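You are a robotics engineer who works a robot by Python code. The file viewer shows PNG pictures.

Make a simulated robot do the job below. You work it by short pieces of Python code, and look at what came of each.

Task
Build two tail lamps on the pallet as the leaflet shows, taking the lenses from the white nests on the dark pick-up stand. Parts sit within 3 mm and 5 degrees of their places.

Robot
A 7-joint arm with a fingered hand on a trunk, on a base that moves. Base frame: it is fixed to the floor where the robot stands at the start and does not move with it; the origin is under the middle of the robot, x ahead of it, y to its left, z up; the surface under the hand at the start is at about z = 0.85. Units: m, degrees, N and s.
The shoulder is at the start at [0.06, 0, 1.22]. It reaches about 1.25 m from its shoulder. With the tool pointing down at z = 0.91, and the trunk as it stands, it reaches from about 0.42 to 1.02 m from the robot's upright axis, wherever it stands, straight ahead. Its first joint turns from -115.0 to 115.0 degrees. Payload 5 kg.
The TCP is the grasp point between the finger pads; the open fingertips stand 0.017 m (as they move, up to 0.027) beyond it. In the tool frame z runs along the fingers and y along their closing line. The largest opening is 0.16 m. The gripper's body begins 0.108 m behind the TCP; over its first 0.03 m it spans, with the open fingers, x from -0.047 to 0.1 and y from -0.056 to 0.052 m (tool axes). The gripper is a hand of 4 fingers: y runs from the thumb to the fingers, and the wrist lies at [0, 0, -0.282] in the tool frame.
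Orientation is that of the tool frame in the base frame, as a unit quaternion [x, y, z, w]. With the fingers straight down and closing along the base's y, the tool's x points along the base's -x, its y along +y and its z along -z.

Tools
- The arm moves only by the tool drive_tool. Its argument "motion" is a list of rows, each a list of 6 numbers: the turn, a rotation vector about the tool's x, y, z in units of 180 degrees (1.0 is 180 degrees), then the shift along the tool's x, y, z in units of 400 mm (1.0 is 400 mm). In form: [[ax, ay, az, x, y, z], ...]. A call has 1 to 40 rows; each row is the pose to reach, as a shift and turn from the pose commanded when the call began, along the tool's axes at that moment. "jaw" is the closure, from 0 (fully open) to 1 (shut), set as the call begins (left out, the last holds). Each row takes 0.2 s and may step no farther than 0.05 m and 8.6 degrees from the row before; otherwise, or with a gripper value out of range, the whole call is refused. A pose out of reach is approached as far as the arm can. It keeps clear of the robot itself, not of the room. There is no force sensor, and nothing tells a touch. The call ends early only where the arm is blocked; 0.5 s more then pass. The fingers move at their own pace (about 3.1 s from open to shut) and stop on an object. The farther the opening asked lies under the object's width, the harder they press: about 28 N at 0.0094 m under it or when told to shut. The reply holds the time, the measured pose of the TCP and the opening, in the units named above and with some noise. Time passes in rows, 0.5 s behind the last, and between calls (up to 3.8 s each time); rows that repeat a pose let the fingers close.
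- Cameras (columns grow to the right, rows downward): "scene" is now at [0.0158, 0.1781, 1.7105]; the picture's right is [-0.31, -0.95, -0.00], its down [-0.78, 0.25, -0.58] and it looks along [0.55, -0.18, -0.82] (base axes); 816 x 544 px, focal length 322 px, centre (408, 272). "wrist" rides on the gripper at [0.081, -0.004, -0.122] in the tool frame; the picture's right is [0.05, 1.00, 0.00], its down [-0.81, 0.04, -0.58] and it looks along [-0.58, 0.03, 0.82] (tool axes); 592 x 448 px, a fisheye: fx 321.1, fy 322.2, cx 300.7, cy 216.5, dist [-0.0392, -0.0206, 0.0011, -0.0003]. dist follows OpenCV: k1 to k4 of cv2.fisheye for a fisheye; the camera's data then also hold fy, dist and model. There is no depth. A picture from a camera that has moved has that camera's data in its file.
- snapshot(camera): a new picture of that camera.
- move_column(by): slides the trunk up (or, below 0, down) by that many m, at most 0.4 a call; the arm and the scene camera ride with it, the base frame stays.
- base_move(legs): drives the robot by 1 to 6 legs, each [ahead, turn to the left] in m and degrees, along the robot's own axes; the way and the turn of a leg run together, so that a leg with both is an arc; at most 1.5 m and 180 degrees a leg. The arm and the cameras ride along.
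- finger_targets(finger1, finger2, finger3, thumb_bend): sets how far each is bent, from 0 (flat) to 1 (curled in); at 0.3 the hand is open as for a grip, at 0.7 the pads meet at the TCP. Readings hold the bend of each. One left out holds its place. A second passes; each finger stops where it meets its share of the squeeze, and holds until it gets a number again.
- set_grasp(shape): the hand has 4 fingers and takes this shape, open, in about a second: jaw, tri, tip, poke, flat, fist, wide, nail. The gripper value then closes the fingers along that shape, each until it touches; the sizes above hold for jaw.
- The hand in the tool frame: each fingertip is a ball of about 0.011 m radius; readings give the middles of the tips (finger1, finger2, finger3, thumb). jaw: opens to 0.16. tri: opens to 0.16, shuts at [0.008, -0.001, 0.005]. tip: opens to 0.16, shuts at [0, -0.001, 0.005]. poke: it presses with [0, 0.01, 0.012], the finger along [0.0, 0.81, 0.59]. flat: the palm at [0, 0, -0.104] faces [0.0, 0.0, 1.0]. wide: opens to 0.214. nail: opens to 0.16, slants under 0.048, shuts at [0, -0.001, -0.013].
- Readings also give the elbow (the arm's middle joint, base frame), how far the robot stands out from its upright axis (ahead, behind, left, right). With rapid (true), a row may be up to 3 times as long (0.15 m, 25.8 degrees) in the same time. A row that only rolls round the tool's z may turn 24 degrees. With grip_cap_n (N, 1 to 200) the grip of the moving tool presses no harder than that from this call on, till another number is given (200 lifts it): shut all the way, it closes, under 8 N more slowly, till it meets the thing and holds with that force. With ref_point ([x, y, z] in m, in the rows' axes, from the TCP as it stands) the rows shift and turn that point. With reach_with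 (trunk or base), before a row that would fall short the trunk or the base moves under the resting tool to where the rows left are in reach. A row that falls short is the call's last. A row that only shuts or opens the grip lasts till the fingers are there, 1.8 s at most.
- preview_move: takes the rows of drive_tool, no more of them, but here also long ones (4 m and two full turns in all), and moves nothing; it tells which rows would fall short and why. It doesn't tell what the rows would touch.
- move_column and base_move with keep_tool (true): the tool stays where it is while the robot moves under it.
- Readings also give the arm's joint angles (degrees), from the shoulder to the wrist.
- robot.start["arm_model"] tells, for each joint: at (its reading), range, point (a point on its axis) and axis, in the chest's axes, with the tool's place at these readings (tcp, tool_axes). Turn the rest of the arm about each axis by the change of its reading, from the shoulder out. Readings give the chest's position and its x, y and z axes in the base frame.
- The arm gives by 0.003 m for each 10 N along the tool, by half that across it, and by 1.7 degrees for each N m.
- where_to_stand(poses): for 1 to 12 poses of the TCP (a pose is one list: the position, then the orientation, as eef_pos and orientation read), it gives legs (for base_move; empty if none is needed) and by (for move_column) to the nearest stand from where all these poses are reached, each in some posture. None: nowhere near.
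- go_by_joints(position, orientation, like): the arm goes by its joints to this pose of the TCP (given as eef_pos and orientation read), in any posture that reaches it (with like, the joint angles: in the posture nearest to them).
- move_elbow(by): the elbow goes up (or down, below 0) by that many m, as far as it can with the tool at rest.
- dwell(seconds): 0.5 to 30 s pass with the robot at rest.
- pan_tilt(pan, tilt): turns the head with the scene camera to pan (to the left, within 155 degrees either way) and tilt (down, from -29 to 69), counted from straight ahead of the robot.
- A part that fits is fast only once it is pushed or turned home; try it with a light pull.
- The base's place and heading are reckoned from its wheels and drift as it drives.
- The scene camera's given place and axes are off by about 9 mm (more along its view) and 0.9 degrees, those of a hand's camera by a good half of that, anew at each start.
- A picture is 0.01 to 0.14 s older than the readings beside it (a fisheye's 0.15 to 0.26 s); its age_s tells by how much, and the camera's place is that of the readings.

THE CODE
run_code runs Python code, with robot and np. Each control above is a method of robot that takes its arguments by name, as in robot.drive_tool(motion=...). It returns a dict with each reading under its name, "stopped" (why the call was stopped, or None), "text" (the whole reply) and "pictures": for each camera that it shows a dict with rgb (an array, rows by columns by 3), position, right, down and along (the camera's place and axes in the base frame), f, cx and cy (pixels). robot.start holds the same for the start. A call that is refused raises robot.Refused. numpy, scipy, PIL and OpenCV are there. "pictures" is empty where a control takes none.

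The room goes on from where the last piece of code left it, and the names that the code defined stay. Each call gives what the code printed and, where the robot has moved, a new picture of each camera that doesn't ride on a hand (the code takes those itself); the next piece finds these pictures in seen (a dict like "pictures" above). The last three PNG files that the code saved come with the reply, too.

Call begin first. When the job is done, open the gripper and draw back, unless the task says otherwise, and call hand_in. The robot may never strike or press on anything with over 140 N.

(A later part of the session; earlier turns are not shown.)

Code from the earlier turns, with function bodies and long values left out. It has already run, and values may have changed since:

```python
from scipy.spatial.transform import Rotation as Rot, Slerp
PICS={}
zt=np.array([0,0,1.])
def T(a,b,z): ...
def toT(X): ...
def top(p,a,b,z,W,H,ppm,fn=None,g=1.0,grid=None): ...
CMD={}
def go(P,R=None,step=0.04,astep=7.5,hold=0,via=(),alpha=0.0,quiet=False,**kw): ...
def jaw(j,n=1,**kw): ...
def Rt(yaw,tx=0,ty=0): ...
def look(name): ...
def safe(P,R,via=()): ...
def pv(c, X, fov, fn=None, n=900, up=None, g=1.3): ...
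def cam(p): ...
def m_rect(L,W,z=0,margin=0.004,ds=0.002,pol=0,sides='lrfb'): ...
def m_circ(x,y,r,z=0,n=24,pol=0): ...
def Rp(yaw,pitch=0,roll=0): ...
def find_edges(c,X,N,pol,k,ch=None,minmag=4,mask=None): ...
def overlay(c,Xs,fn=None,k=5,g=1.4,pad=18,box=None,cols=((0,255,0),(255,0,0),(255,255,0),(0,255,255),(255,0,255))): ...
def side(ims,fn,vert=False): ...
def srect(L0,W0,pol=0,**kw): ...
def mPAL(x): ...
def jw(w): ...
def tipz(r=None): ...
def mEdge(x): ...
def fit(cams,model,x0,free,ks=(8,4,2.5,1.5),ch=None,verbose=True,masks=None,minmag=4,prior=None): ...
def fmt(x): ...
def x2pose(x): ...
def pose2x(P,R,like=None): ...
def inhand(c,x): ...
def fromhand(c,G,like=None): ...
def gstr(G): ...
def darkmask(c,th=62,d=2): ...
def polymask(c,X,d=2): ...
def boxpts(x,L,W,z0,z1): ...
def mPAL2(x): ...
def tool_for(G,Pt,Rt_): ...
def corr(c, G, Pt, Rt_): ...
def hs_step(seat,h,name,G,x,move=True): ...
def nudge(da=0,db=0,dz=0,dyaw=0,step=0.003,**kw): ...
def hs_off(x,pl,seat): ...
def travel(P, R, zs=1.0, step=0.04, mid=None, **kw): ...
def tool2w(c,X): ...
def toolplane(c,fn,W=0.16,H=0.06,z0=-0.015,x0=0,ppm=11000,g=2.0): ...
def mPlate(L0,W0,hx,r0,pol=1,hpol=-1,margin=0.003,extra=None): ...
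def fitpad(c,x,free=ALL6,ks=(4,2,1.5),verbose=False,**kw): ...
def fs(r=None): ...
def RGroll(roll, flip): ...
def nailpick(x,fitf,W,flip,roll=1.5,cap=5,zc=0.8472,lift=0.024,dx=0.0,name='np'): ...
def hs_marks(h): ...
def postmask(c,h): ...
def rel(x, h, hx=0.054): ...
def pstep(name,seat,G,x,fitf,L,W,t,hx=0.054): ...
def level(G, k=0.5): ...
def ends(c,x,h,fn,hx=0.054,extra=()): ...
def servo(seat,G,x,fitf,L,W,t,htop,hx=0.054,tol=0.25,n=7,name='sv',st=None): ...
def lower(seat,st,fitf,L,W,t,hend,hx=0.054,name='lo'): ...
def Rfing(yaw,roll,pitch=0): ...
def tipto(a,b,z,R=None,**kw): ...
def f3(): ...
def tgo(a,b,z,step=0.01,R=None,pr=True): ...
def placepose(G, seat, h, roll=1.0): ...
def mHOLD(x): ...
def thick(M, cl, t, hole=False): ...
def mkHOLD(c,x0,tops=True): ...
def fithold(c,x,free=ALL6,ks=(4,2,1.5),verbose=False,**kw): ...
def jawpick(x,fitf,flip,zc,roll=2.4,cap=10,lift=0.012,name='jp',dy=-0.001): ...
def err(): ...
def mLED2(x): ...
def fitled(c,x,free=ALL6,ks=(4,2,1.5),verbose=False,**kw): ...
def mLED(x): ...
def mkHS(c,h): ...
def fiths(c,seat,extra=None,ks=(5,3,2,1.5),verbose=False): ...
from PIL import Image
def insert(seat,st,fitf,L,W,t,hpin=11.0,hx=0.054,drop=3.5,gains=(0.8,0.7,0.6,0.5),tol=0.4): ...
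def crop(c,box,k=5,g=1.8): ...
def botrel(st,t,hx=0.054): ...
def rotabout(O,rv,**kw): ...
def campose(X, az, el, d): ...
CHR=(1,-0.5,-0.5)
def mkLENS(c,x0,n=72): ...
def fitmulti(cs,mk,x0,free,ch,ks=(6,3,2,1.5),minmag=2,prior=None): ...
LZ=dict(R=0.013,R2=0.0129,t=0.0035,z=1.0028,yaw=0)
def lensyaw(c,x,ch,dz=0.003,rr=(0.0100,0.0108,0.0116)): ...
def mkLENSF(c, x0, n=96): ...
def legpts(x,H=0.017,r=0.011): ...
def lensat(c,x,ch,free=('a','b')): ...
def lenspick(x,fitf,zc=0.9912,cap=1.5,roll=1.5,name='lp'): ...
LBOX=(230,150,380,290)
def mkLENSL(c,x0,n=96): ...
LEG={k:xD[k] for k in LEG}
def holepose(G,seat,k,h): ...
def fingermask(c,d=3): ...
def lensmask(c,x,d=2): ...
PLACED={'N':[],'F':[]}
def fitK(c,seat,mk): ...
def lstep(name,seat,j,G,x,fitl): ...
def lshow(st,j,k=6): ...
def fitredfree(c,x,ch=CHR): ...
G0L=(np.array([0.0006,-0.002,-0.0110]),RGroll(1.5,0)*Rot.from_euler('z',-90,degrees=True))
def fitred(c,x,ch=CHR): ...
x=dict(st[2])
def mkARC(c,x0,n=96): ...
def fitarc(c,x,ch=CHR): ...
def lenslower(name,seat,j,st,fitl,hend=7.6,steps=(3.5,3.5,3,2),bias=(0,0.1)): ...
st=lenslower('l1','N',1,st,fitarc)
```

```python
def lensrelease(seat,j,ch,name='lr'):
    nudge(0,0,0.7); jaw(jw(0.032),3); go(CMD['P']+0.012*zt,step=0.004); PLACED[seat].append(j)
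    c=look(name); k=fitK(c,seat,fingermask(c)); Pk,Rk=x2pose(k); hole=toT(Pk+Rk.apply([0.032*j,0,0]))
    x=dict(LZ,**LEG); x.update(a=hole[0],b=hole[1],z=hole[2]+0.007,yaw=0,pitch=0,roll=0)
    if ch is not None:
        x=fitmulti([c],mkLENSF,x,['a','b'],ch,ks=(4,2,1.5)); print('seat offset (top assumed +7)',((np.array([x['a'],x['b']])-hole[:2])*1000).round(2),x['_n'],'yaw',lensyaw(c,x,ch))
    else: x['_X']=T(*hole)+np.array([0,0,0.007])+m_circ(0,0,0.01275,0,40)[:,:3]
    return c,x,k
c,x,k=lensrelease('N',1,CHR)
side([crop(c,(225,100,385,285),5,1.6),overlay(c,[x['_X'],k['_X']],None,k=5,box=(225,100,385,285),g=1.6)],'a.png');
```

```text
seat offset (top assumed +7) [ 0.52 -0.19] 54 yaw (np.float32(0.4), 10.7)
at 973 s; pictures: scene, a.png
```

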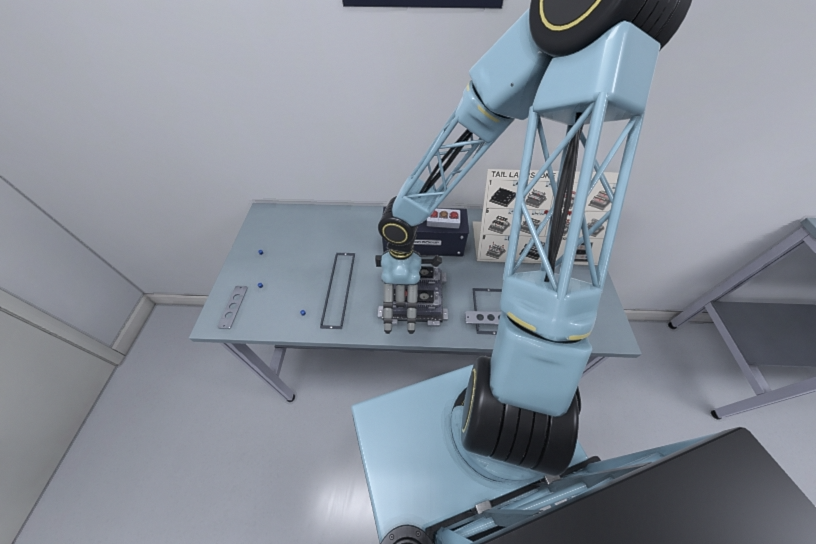

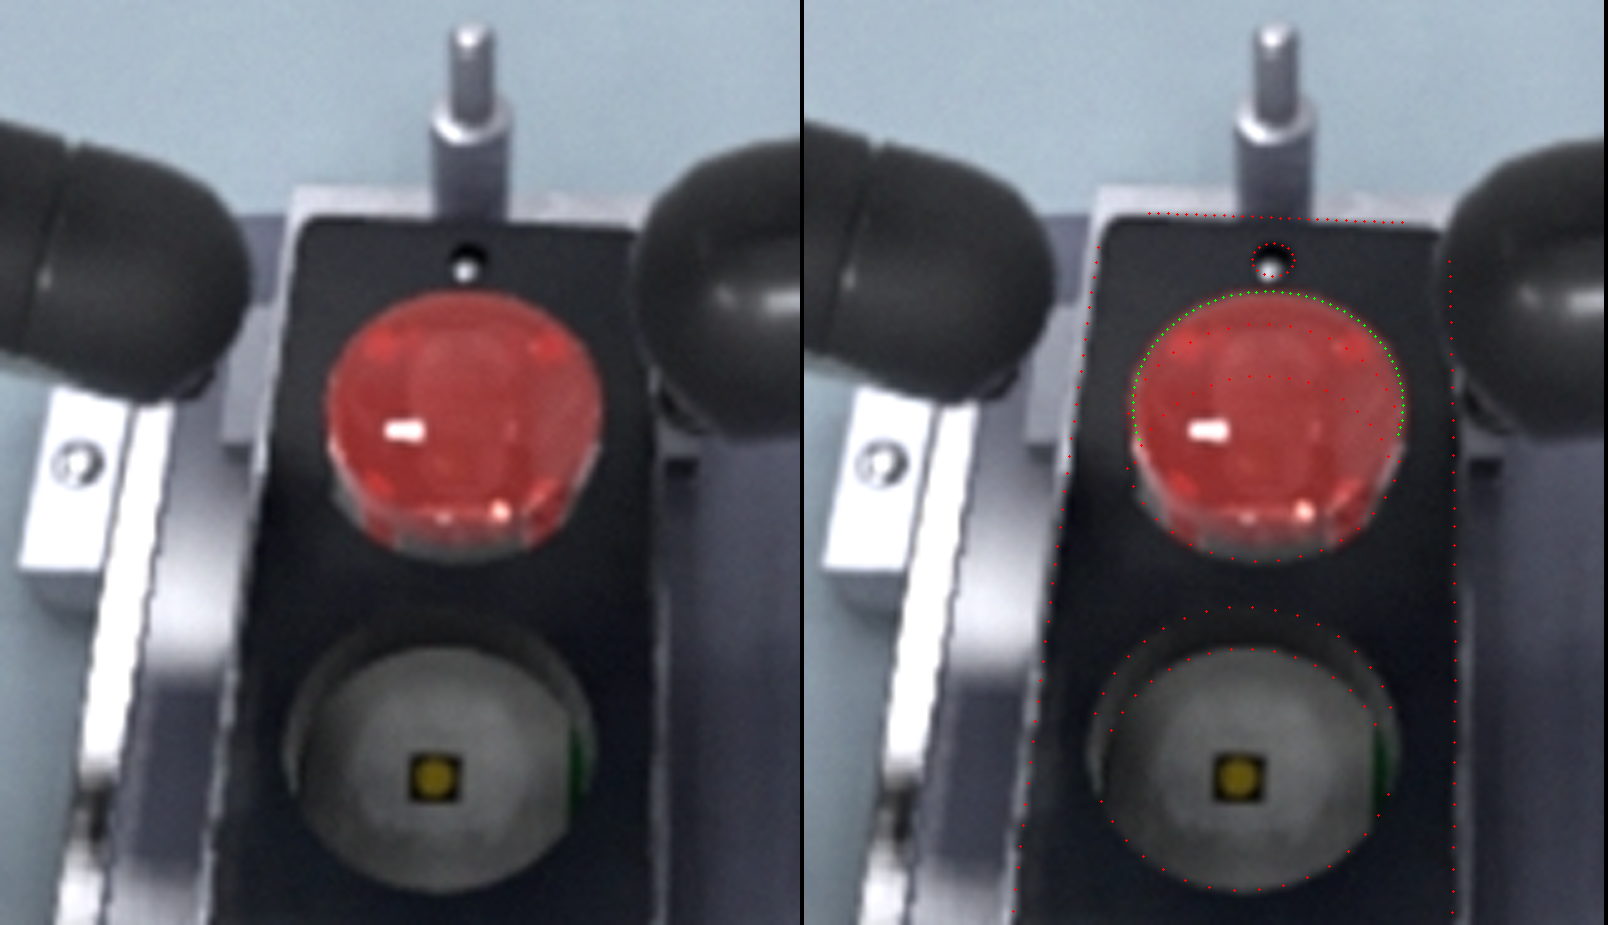

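```python
travel(T(0.7103+0.004*np.sin(np.radians(107))+0.081*np.cos(np.radians(107))*1,0.1775+0.081*np.sin(np.radians(107))-0.004,1.012),Rt(107),1.03,step=0.03)
cA=look('cl0'); print(toT(cA['position']))
travel(T(0.7103,0.1775,1.012),Rt(107,-1.5),1.03,step=0.02); cB=look('cl1')
side([top(cA,0.7103,0.1775,1.0048,0.04,0.04,18000,None,g=1.6,grid=0.005),top(cB,0.7103,0.1775,1.0048,0.04,0.04,18000,None,g=1.6,grid=0.005)],'a.png')
Image.fromarray(crop(cB,(225,120,385,285),6,1.5)).save('b.png')
```

```text
[0.7168232  0.17210297 1.1368302 ]
at 979 s; pictures: scene, a.png, b.png
```

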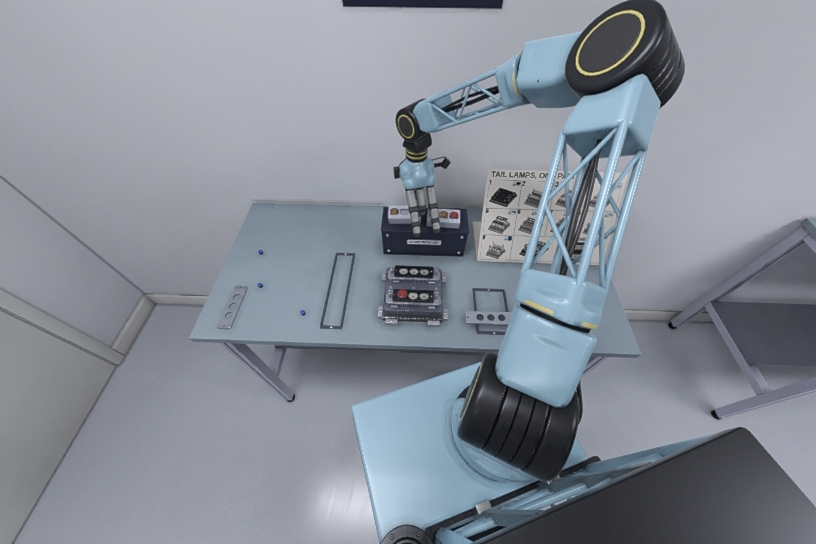

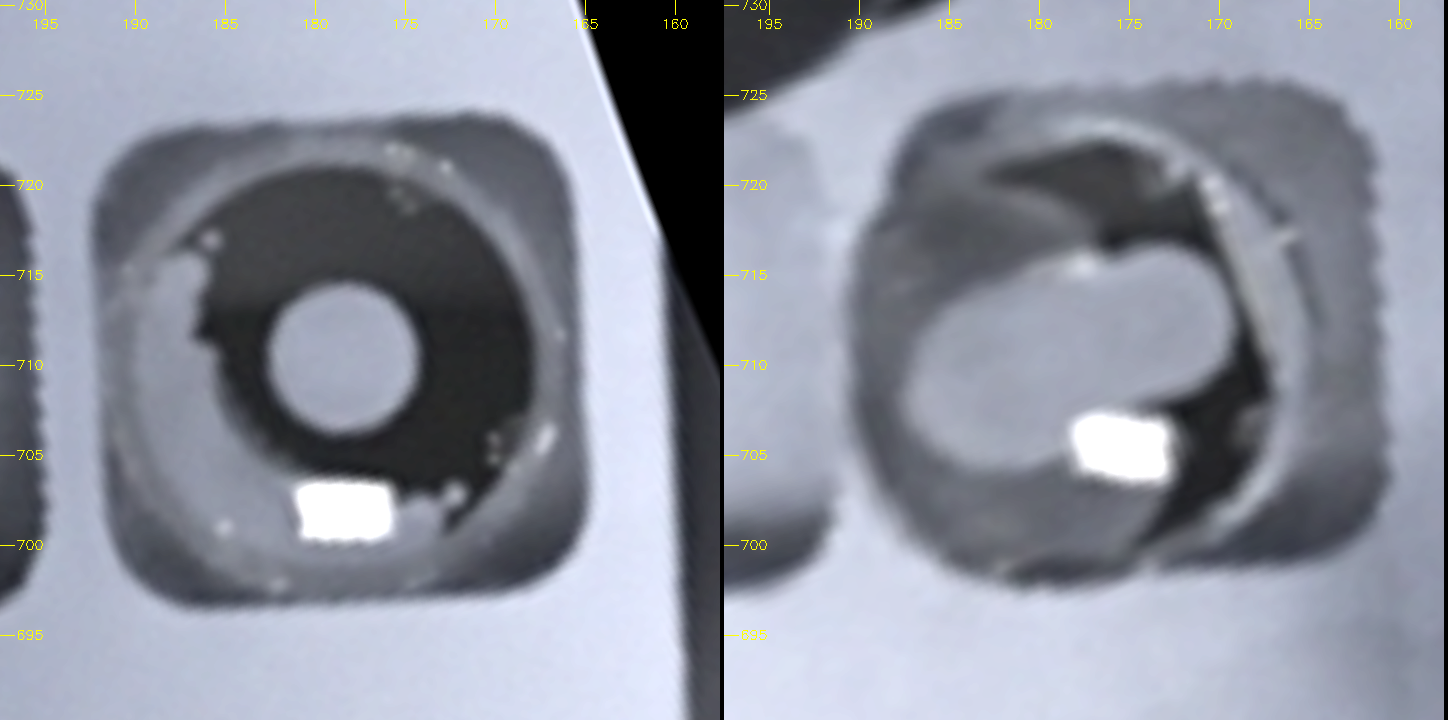

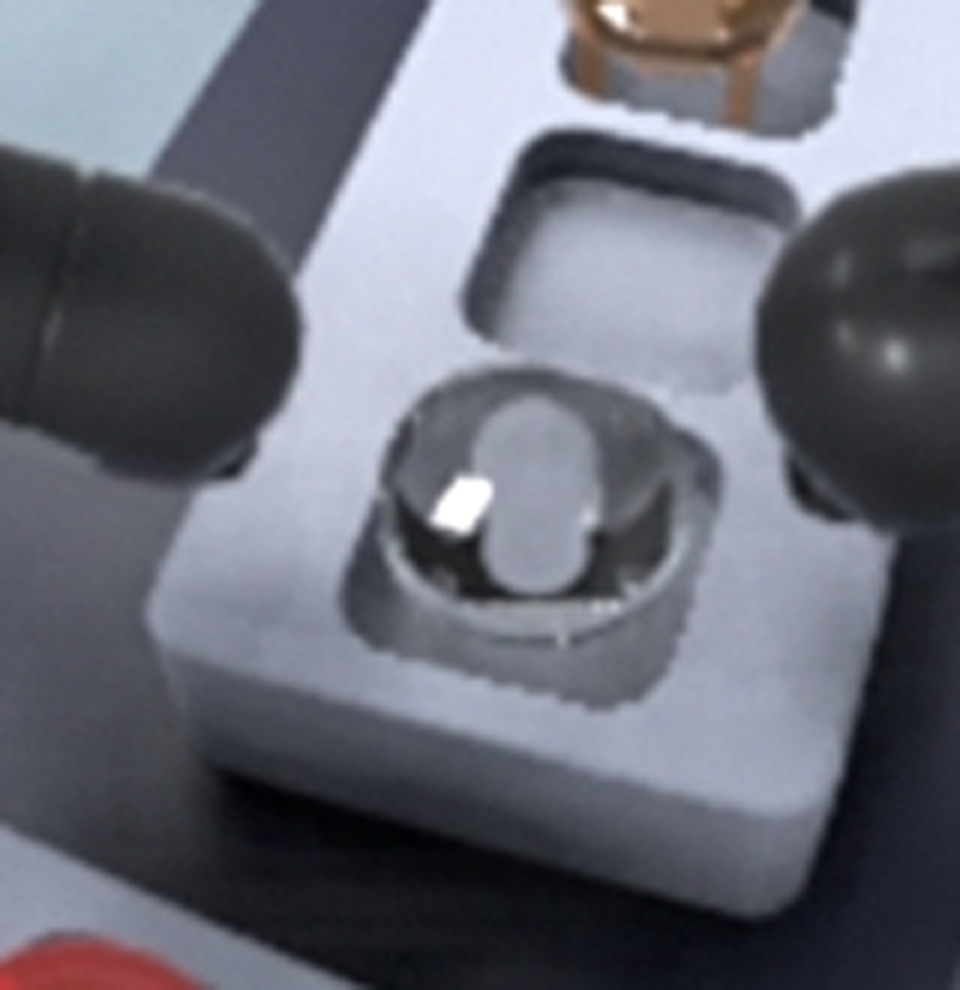

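```python
def mkCLR(pol,lim=0.12):
    def mk(c,x0,n=96):
        P,R=x2pose(x0); cl=R.inv().apply(c['position']-P); v=np.array([cl[0],cl[1],0]); v/=np.linalg.norm(v)
        C=m_circ(0,0,x0['R'],0,n,pol); C=C[(C[:,3:6]@v)<lim]; return lambda x:C
    return mk
def clrat(c,x): return fitmulti([c],mkCLR(-1),x,['a','b'],None,ks=(4,2,1.5))
x=dict(LZ,**LEG); x.update(a=0.7106,b=0.178,yaw=18.5); x=clrat(cB,x); print(fmt(x))
c,x=lenspick(x,clrat,zc=0.9915)
ims=[overlay(c,[x['_X']],None,k=4,box=LBOX,g=1.3)]
print(toT(c['toolP']))
side(ims,'a.png');
```

```text
pitch=0.00 roll=0.00 bias=0.00 R=12.75 R2=12.90 t=3.50 z=1004.80 yaw=18.50 lr=11.00 lw=1.47 H=16.70 a=710.32 b=178.41 | inl 20/43 rms 0.27
pre [-0.67 -1.37  2.69] 24
pre [ 0.24 -0.63 -7.58] 27
down [  0.49  -0.65 -12.61] 24 [ 1.1 -0.1  1.7]
t 982.9 w 0.032 [0.03, 0.67, 0.02, 0.52] yz [(122.1, -12.1), (26.3, -12.4), (124.2, -15.5), (-29.8, -14.0)]
[0.70937438 0.17822075 0.99221091]
at 983 s; pictures: scene, a.png
```

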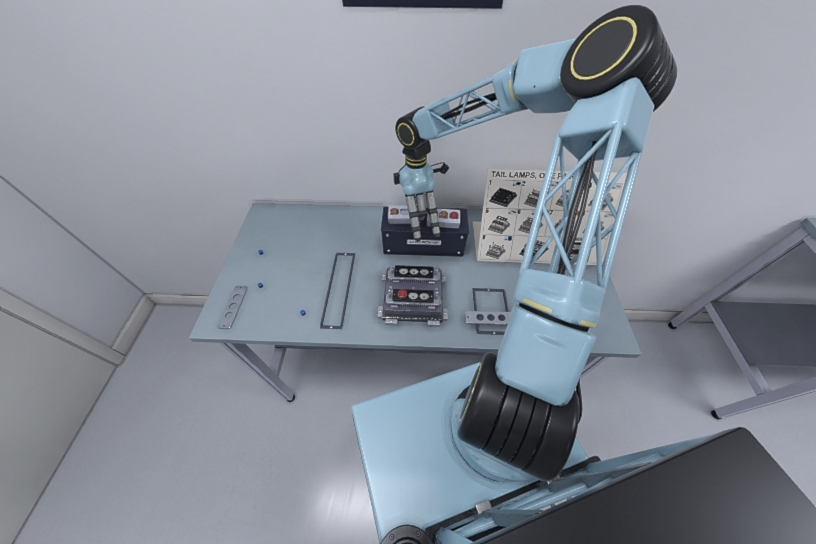

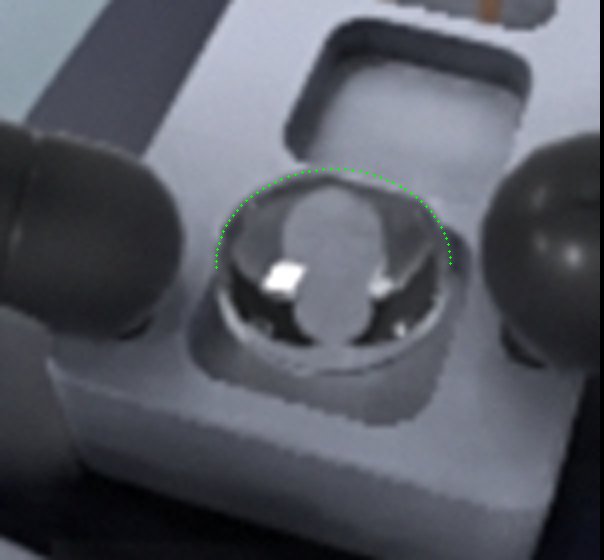

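```python
ims=[crop(c,LBOX,4,1.3)]
jaw(1,3,grip_cap_n=1.5); c=look('lpg'); fs(); ims.append(crop(c,LBOX,4,1.3))
go(CMD['P']+0.005*zt,step=0.002); c=look('lpl2'); fs(); ims.append(crop(c,LBOX,4,1.3))
side(ims,'a.png')
go(CMD['P']+0.02*zt,step=0.004); c=look('lpl3'); fs()
side([crop(c,LBOX,6,1.3),crop(PICS['l1h'],LBOX,6,1.3)],'b.png');
```

```text
t 984.5 w 0.0222 [0.07, 0.71, 0.08, 0.54] yz [(116.6, -8.3), (20.2, -12.2), (118.4, -9.8), (-24.8, -15.0)]
t 986.1 w 0.0209 [0.07, 0.71, 0.09, 0.54] yz [(116.6, -8.3), (20.2, -12.2), (117.1, -8.9), (-25.6, -14.2)]
t 988.0 w 0.0209 [0.07, 0.71, 0.09, 0.54] yz [(116.6, -8.3), (20.2, -12.2), (117.1, -8.9), (-25.6, -14.2)]
at 988 s; pictures: scene, a.png, b.png
```

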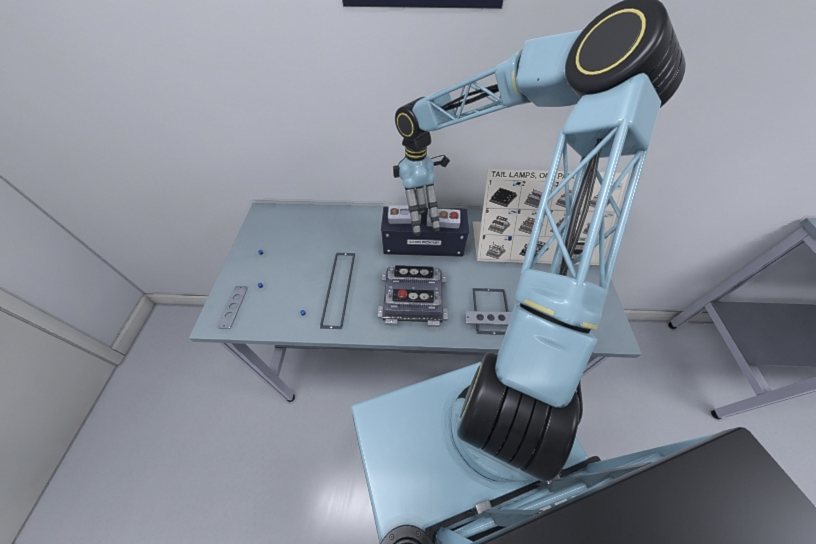

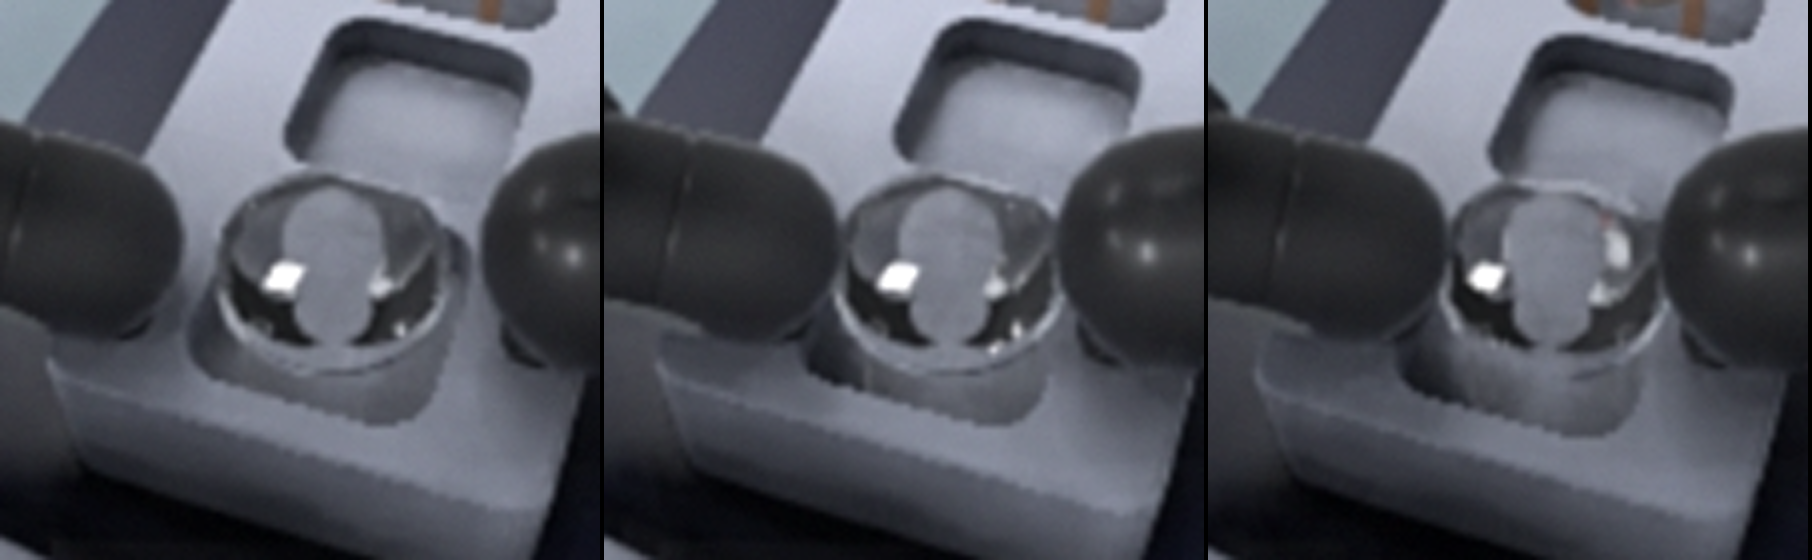

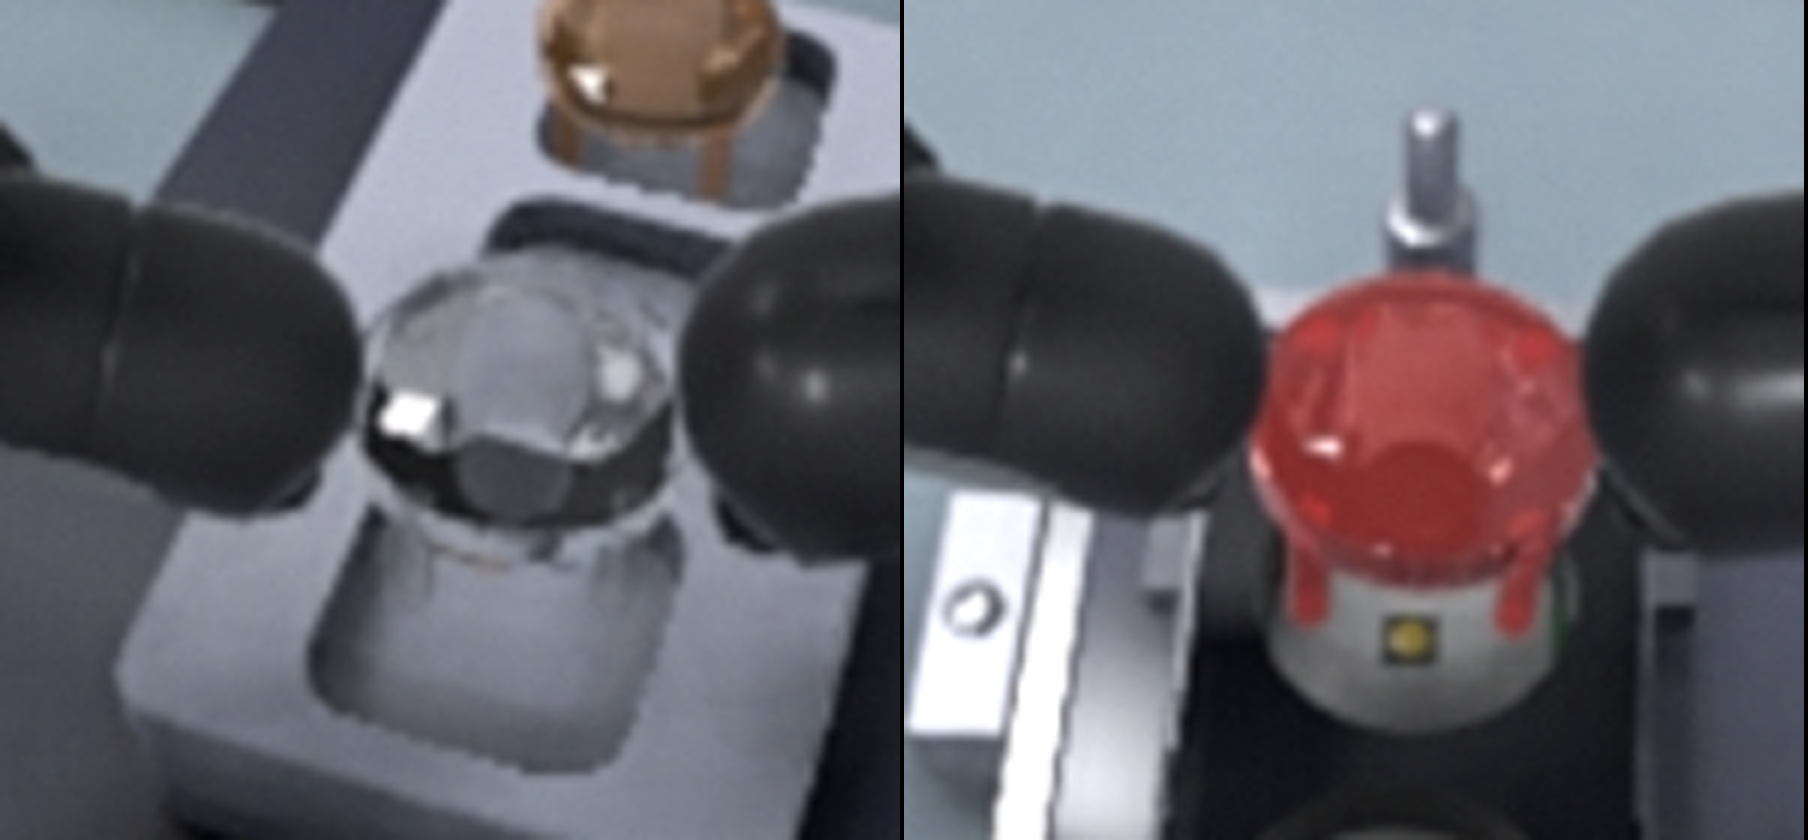

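```python
GC=(np.array([-0.0011,-0.002,-0.0113]),st[1][1])
P,R=holepose(G0L,'N',0,0.026); P=P-R.apply(GC[0]-G0L[0])
travel(P,R,1.03,step=0.015)
def fitfix(c,x): 
    x=dict(x); P,R=x2pose(x); M=np.vstack([mkLENSL(c,x)(x)[:,:3],m_circ(0,0,x['R'],-0.004,48)[24:48,:3] if False else m_circ(0,0,x['R'],-0.004,48)[28:45,:3]]); x['_X']=P+R.apply(M); x['_n']=0; return x
st=lstep('l2','N',0,GC,x,fitfix); fs()
Image.fromarray(lshow(st,0,7)).save('a.png')
```

```text
top [-0.17 -1.37 26.54] tips [-0.64 -1.96  9.55] ypr [ 0.4  1.6 -2. ] hand [ -1.1  -2.  -11.3] 0 176 w 0.0209 K [436.7 175.4 926.4  89.6]
t 994.1 w 0.0209 [0.07, 0.71, 0.09, 0.54] yz [(116.6, -8.3), (20.2, -12.2), (117.1, -8.9), (-25.6, -14.2)]
at 994 s; pictures: scene, a.png
```

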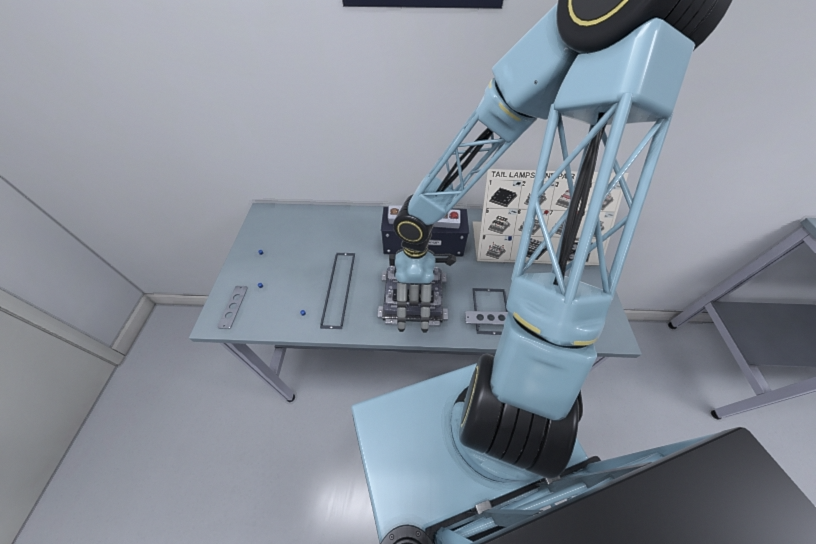

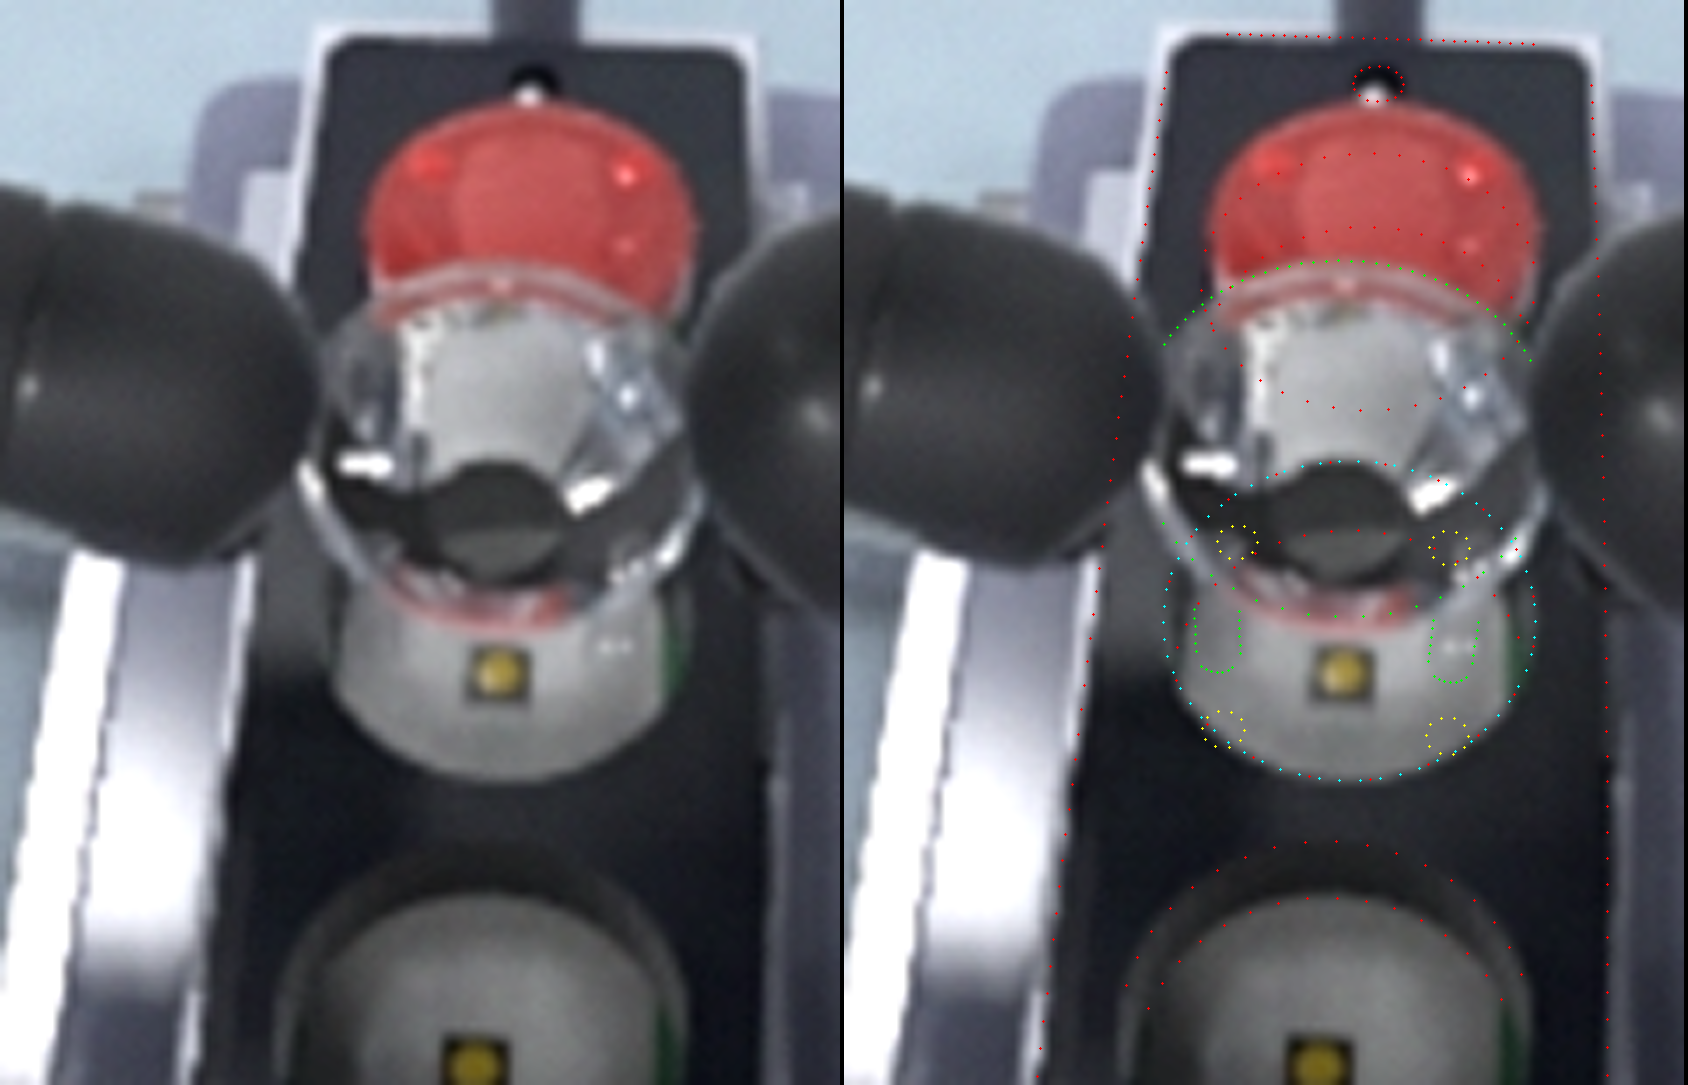

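```python
def fitclr(c,x):
    y=fitmulti([c],mkCLR(1,-0.55),x,['a','b'],(0,1,0),ks=(2,1.5),prior=dict(a=(x['a'],0.0003),b=(x['b'],0.0003))); n=y['_n']; y=fitfix(c,y); y['_n']=n; return y
x=dict(st[2],pitch=1.5,roll=-0.4,yaw=0.4); G=inhand(st[0],x); st=(st[0],G,x,st[3],st[4])
nudge(0.5,1.2,-6); st=lstep('l2','N',0,G,x,fitclr)
def lensalign(name,seat,j,st,fitl,n=4,hh=1.4):
    for i in range(n):
        d=st[4]
        if np.abs(d[1,:2]).max()<0.35 and d[1,2]<hh+0.9: break
        nudge(-0.75*d[1,0],-0.75*d[1,1],0.85*(hh-d[1,2])); st=lstep(name,seat,j,st[1],st[2],fitl)
    return st
st=lensalign('l2','N',0,st,fitclr); i0=lshow(st,0,5)
if np.abs(st[4][1,:2]).max()<0.6:
    st=lenslower('l2','N',0,st,fitclr,hend=8.2); print(err())
side([i0,lshow(st,0,5)],'a.png',True);
```

```text
top [ 0.77 -0.19 21.  ] tips [ 0.34 -0.33  4.01] ypr [ 0.3  1.5 -0.5] hand [ -0.82  -2.06 -11.3 ] 25 163 w 0.0209 K [436.4 175.2 925.2  89.5]
top [-0.    0.44 18.18] tips [-0.45  0.28  1.19] ypr [ 0.4  1.5 -0.5] hand [ -0.83  -2.02 -11.3 ] 29 166 w 0.0209 K [437.4 175.1 925.8  89.6]
top [ 0.12  0.58 18.14] tips [-0.33  0.43  1.15] ypr [ 0.4  1.5 -0.5] hand [ -0.84  -2.09 -11.3 ] 28 167 w 0.0209 K [437.5 174.8 925.9  89.6]
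top [ 1.21 -0.36 18.05] tips [ 0.78 -0.49  1.05] ypr [ 0.5  1.5 -0.4] hand [ -0.85  -2.07 -11.3 ] 30 169 w 0.0209 K [436.3 174.7 926.5  89.6]
top [ 0.13 -0.36 18.87] tips [-0.31 -0.5   1.88] ypr [ 0.4  1.5 -0.5] hand [ -0.81  -2.05 -11.3 ] 28 160 w 0.0209 K [437.7 173.6 925.1  89.6]
top [ 0.31  0.81 15.54] tips [-0.15  0.67 -1.45] ypr [ 0.5  1.5 -0.5] hand [ -0.81  -2.06 -11.3 ] 29 156 w 0.0209 K [436.4 174.4 926.3  89.7]
top [ 1.02  1.42 12.69] tips [ 0.59  1.28 -4.31] ypr [ 0.4  1.4 -0.5] hand [ -1.78  -1.96 -11.3 ] 28 154 w 0.021 K [435.9 175.1 925.7  89.7]
GUARD
[0.5 0.1 1.2]
at 1002 s; pictures: scene, a.png
```

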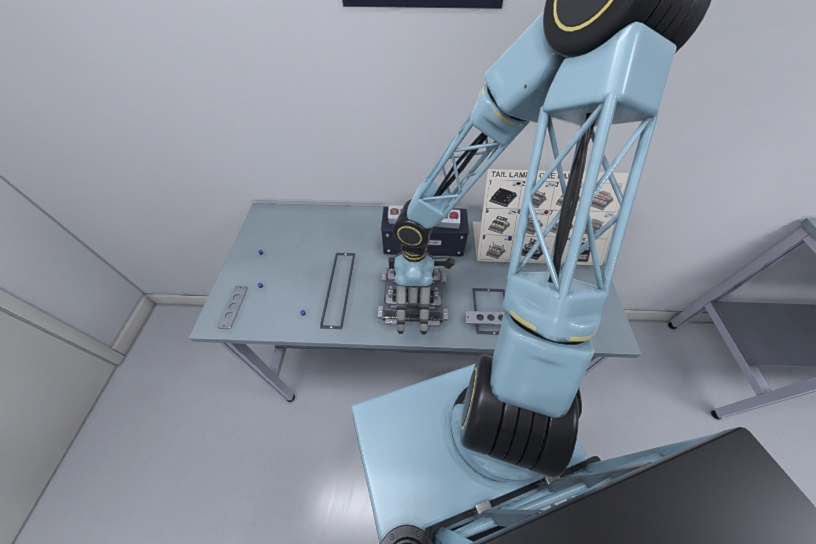

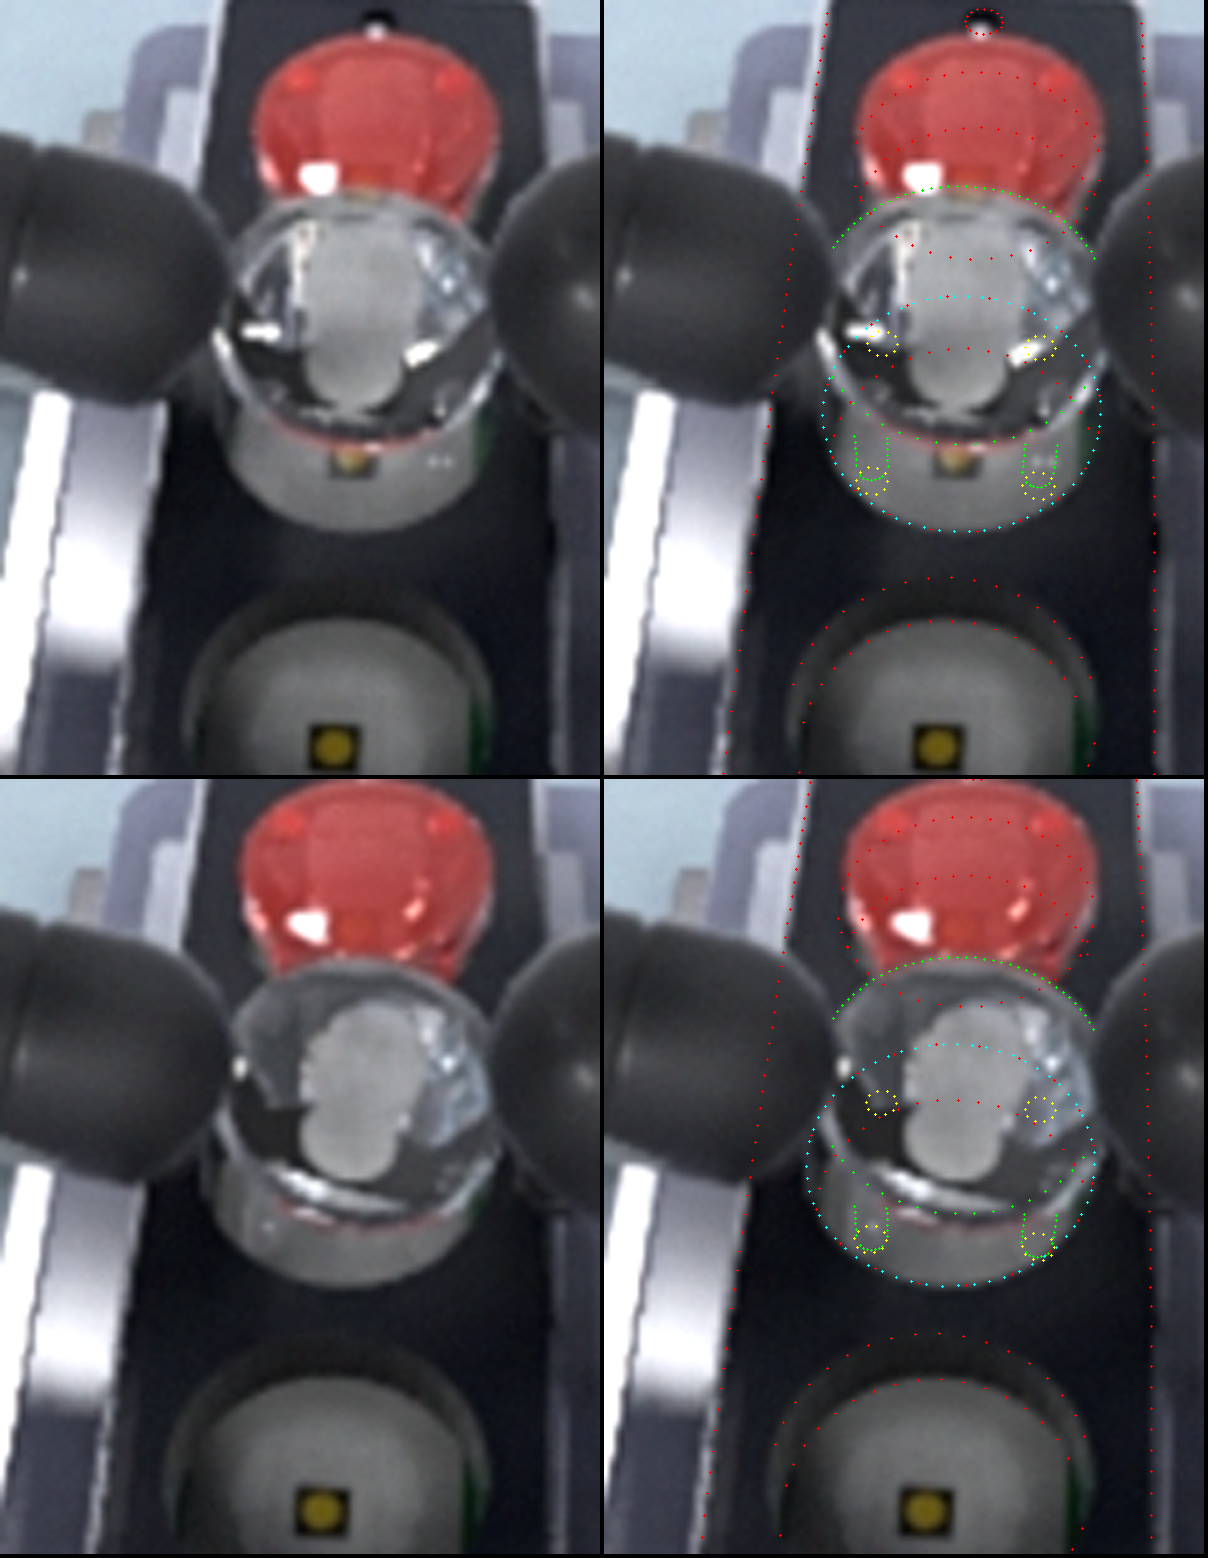

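```python
nudge(0,0,4.0,step=0.002); st=lstep('l2','N',0,G,st[2],fitclr)
Image.fromarray(lshow(st,0,6)).save('a.png')
```

```text
top [ 0.96  0.96 16.58] tips [ 0.5   0.84 -0.42] ypr [ 0.4  1.5 -0.4] hand [ -1.24  -2.26 -11.31] 6 150 w 0.0165 K [436.3 174.9 926.3  89.8]
at 1003 s; pictures: scene, a.png
```

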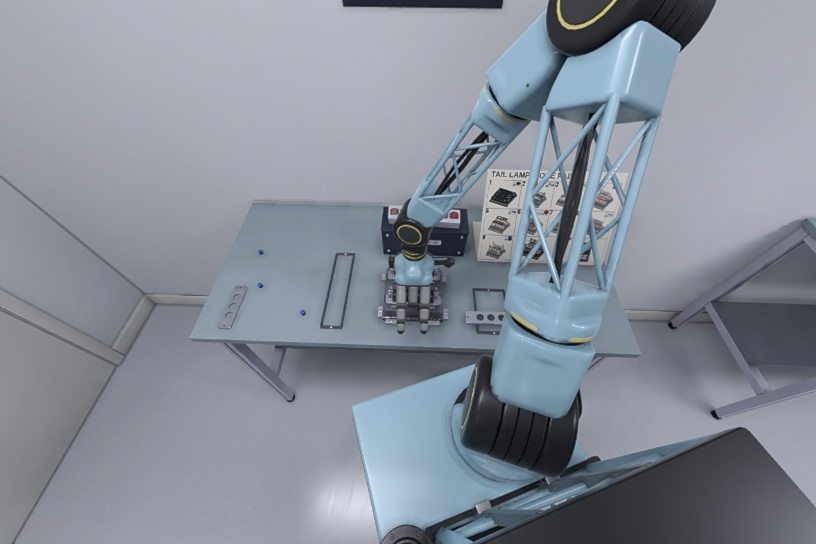

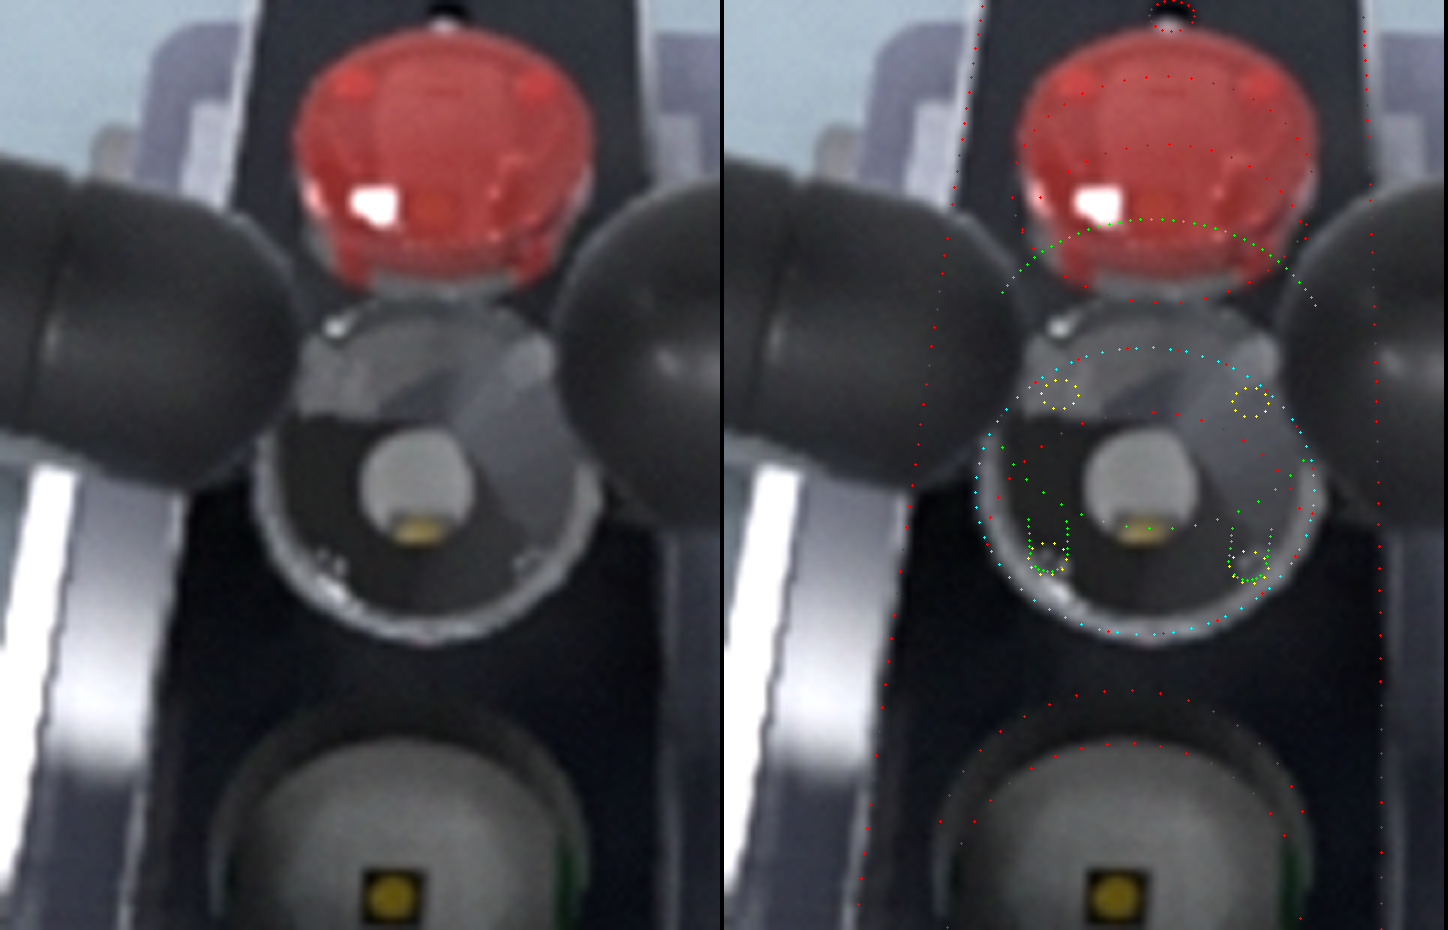

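```python
c=look('l2t'); fs()
K=fitK(c,'N',fingermask(c)|polymask(c,T(0.4362,0.172,0.935)+m_circ(0,0,0.017,0,20)[:,:3],2)); Pk,Rk=x2pose(K)
def mkFULL(c,x0):
    C=m_circ(0,0,x0['R'],0,72,1); th=np.degrees(np.arctan2(C[:,1],C[:,0])); C=C[~((np.abs(np.abs(th)-35)<28)&(th>0))&~((np.abs(np.abs(th)-145)<28)&(th>0))]; return lambda x:C
for roll in (20,27,34):
    x0=dict(LZ,**LEG); x0.update(a=K['a']+0.0005,b=K['b']-0.005,z=K['z']+0.009,yaw=0,pitch=0,roll=roll)
    y=fitmulti([c],mkFULL,x0,['a','b','z'],(0,1,0),ks=(8,4,2,1.5)); P,R=x2pose(y)
    tips=np.array([toT(P+R.apply([0.011*np.cos(t),0.011*np.sin(t),-0.0167])-Pk) for t in np.radians([45,135,225,315])])*1000
    print(roll,y['_n'],y['_N'],round(y['_rms'],2),'top',(toT(P-Pk)*1000).round(1),'tips',tips.round(1).tolist())
    if roll==27: yy=y
P,R=x2pose(yy)
side([crop(c,(245,130,365,285),6,1.9),overlay(c,[yy['_X'],K['_X'],legpts(yy),P+R.apply(m_circ(0,0,0.0042,-0.012,20)[:,:3])],None,k=6,box=(245,130,365,285),g=1.9)],'a.png');
```

```text
t 1003.8 w 0.0167 [0.06, 0.72, 0.07, 0.55] yz [(116.9, -9.3), (18.4, -11.3), (118.1, -8.8), (-23.4, -12.5)]
20 35 43 0.25 top [ 0.9 -6.3 11.8] tips [[8.6, 6.8, -1.2], [-6.9, 6.8, -1.2], [-6.9, -7.9, -6.5], [8.6, -7.9, -6.5]]
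27 36 44 0.26 top [ 0.9 -6.6 12.8] tips [[8.7, 7.9, 1.5], [-6.9, 7.9, 1.5], [-6.9, -6.0, -5.6], [8.7, -6.0, -5.6]]
34 36 44 0.25 top [ 0.9 -6.5 12.4] tips [[8.6, 9.3, 2.9], [-6.9, 9.3, 2.9], [-6.9, -3.6, -5.8], [8.6, -3.6, -5.8]]
at 1004 s; pictures: scene, a.png
```

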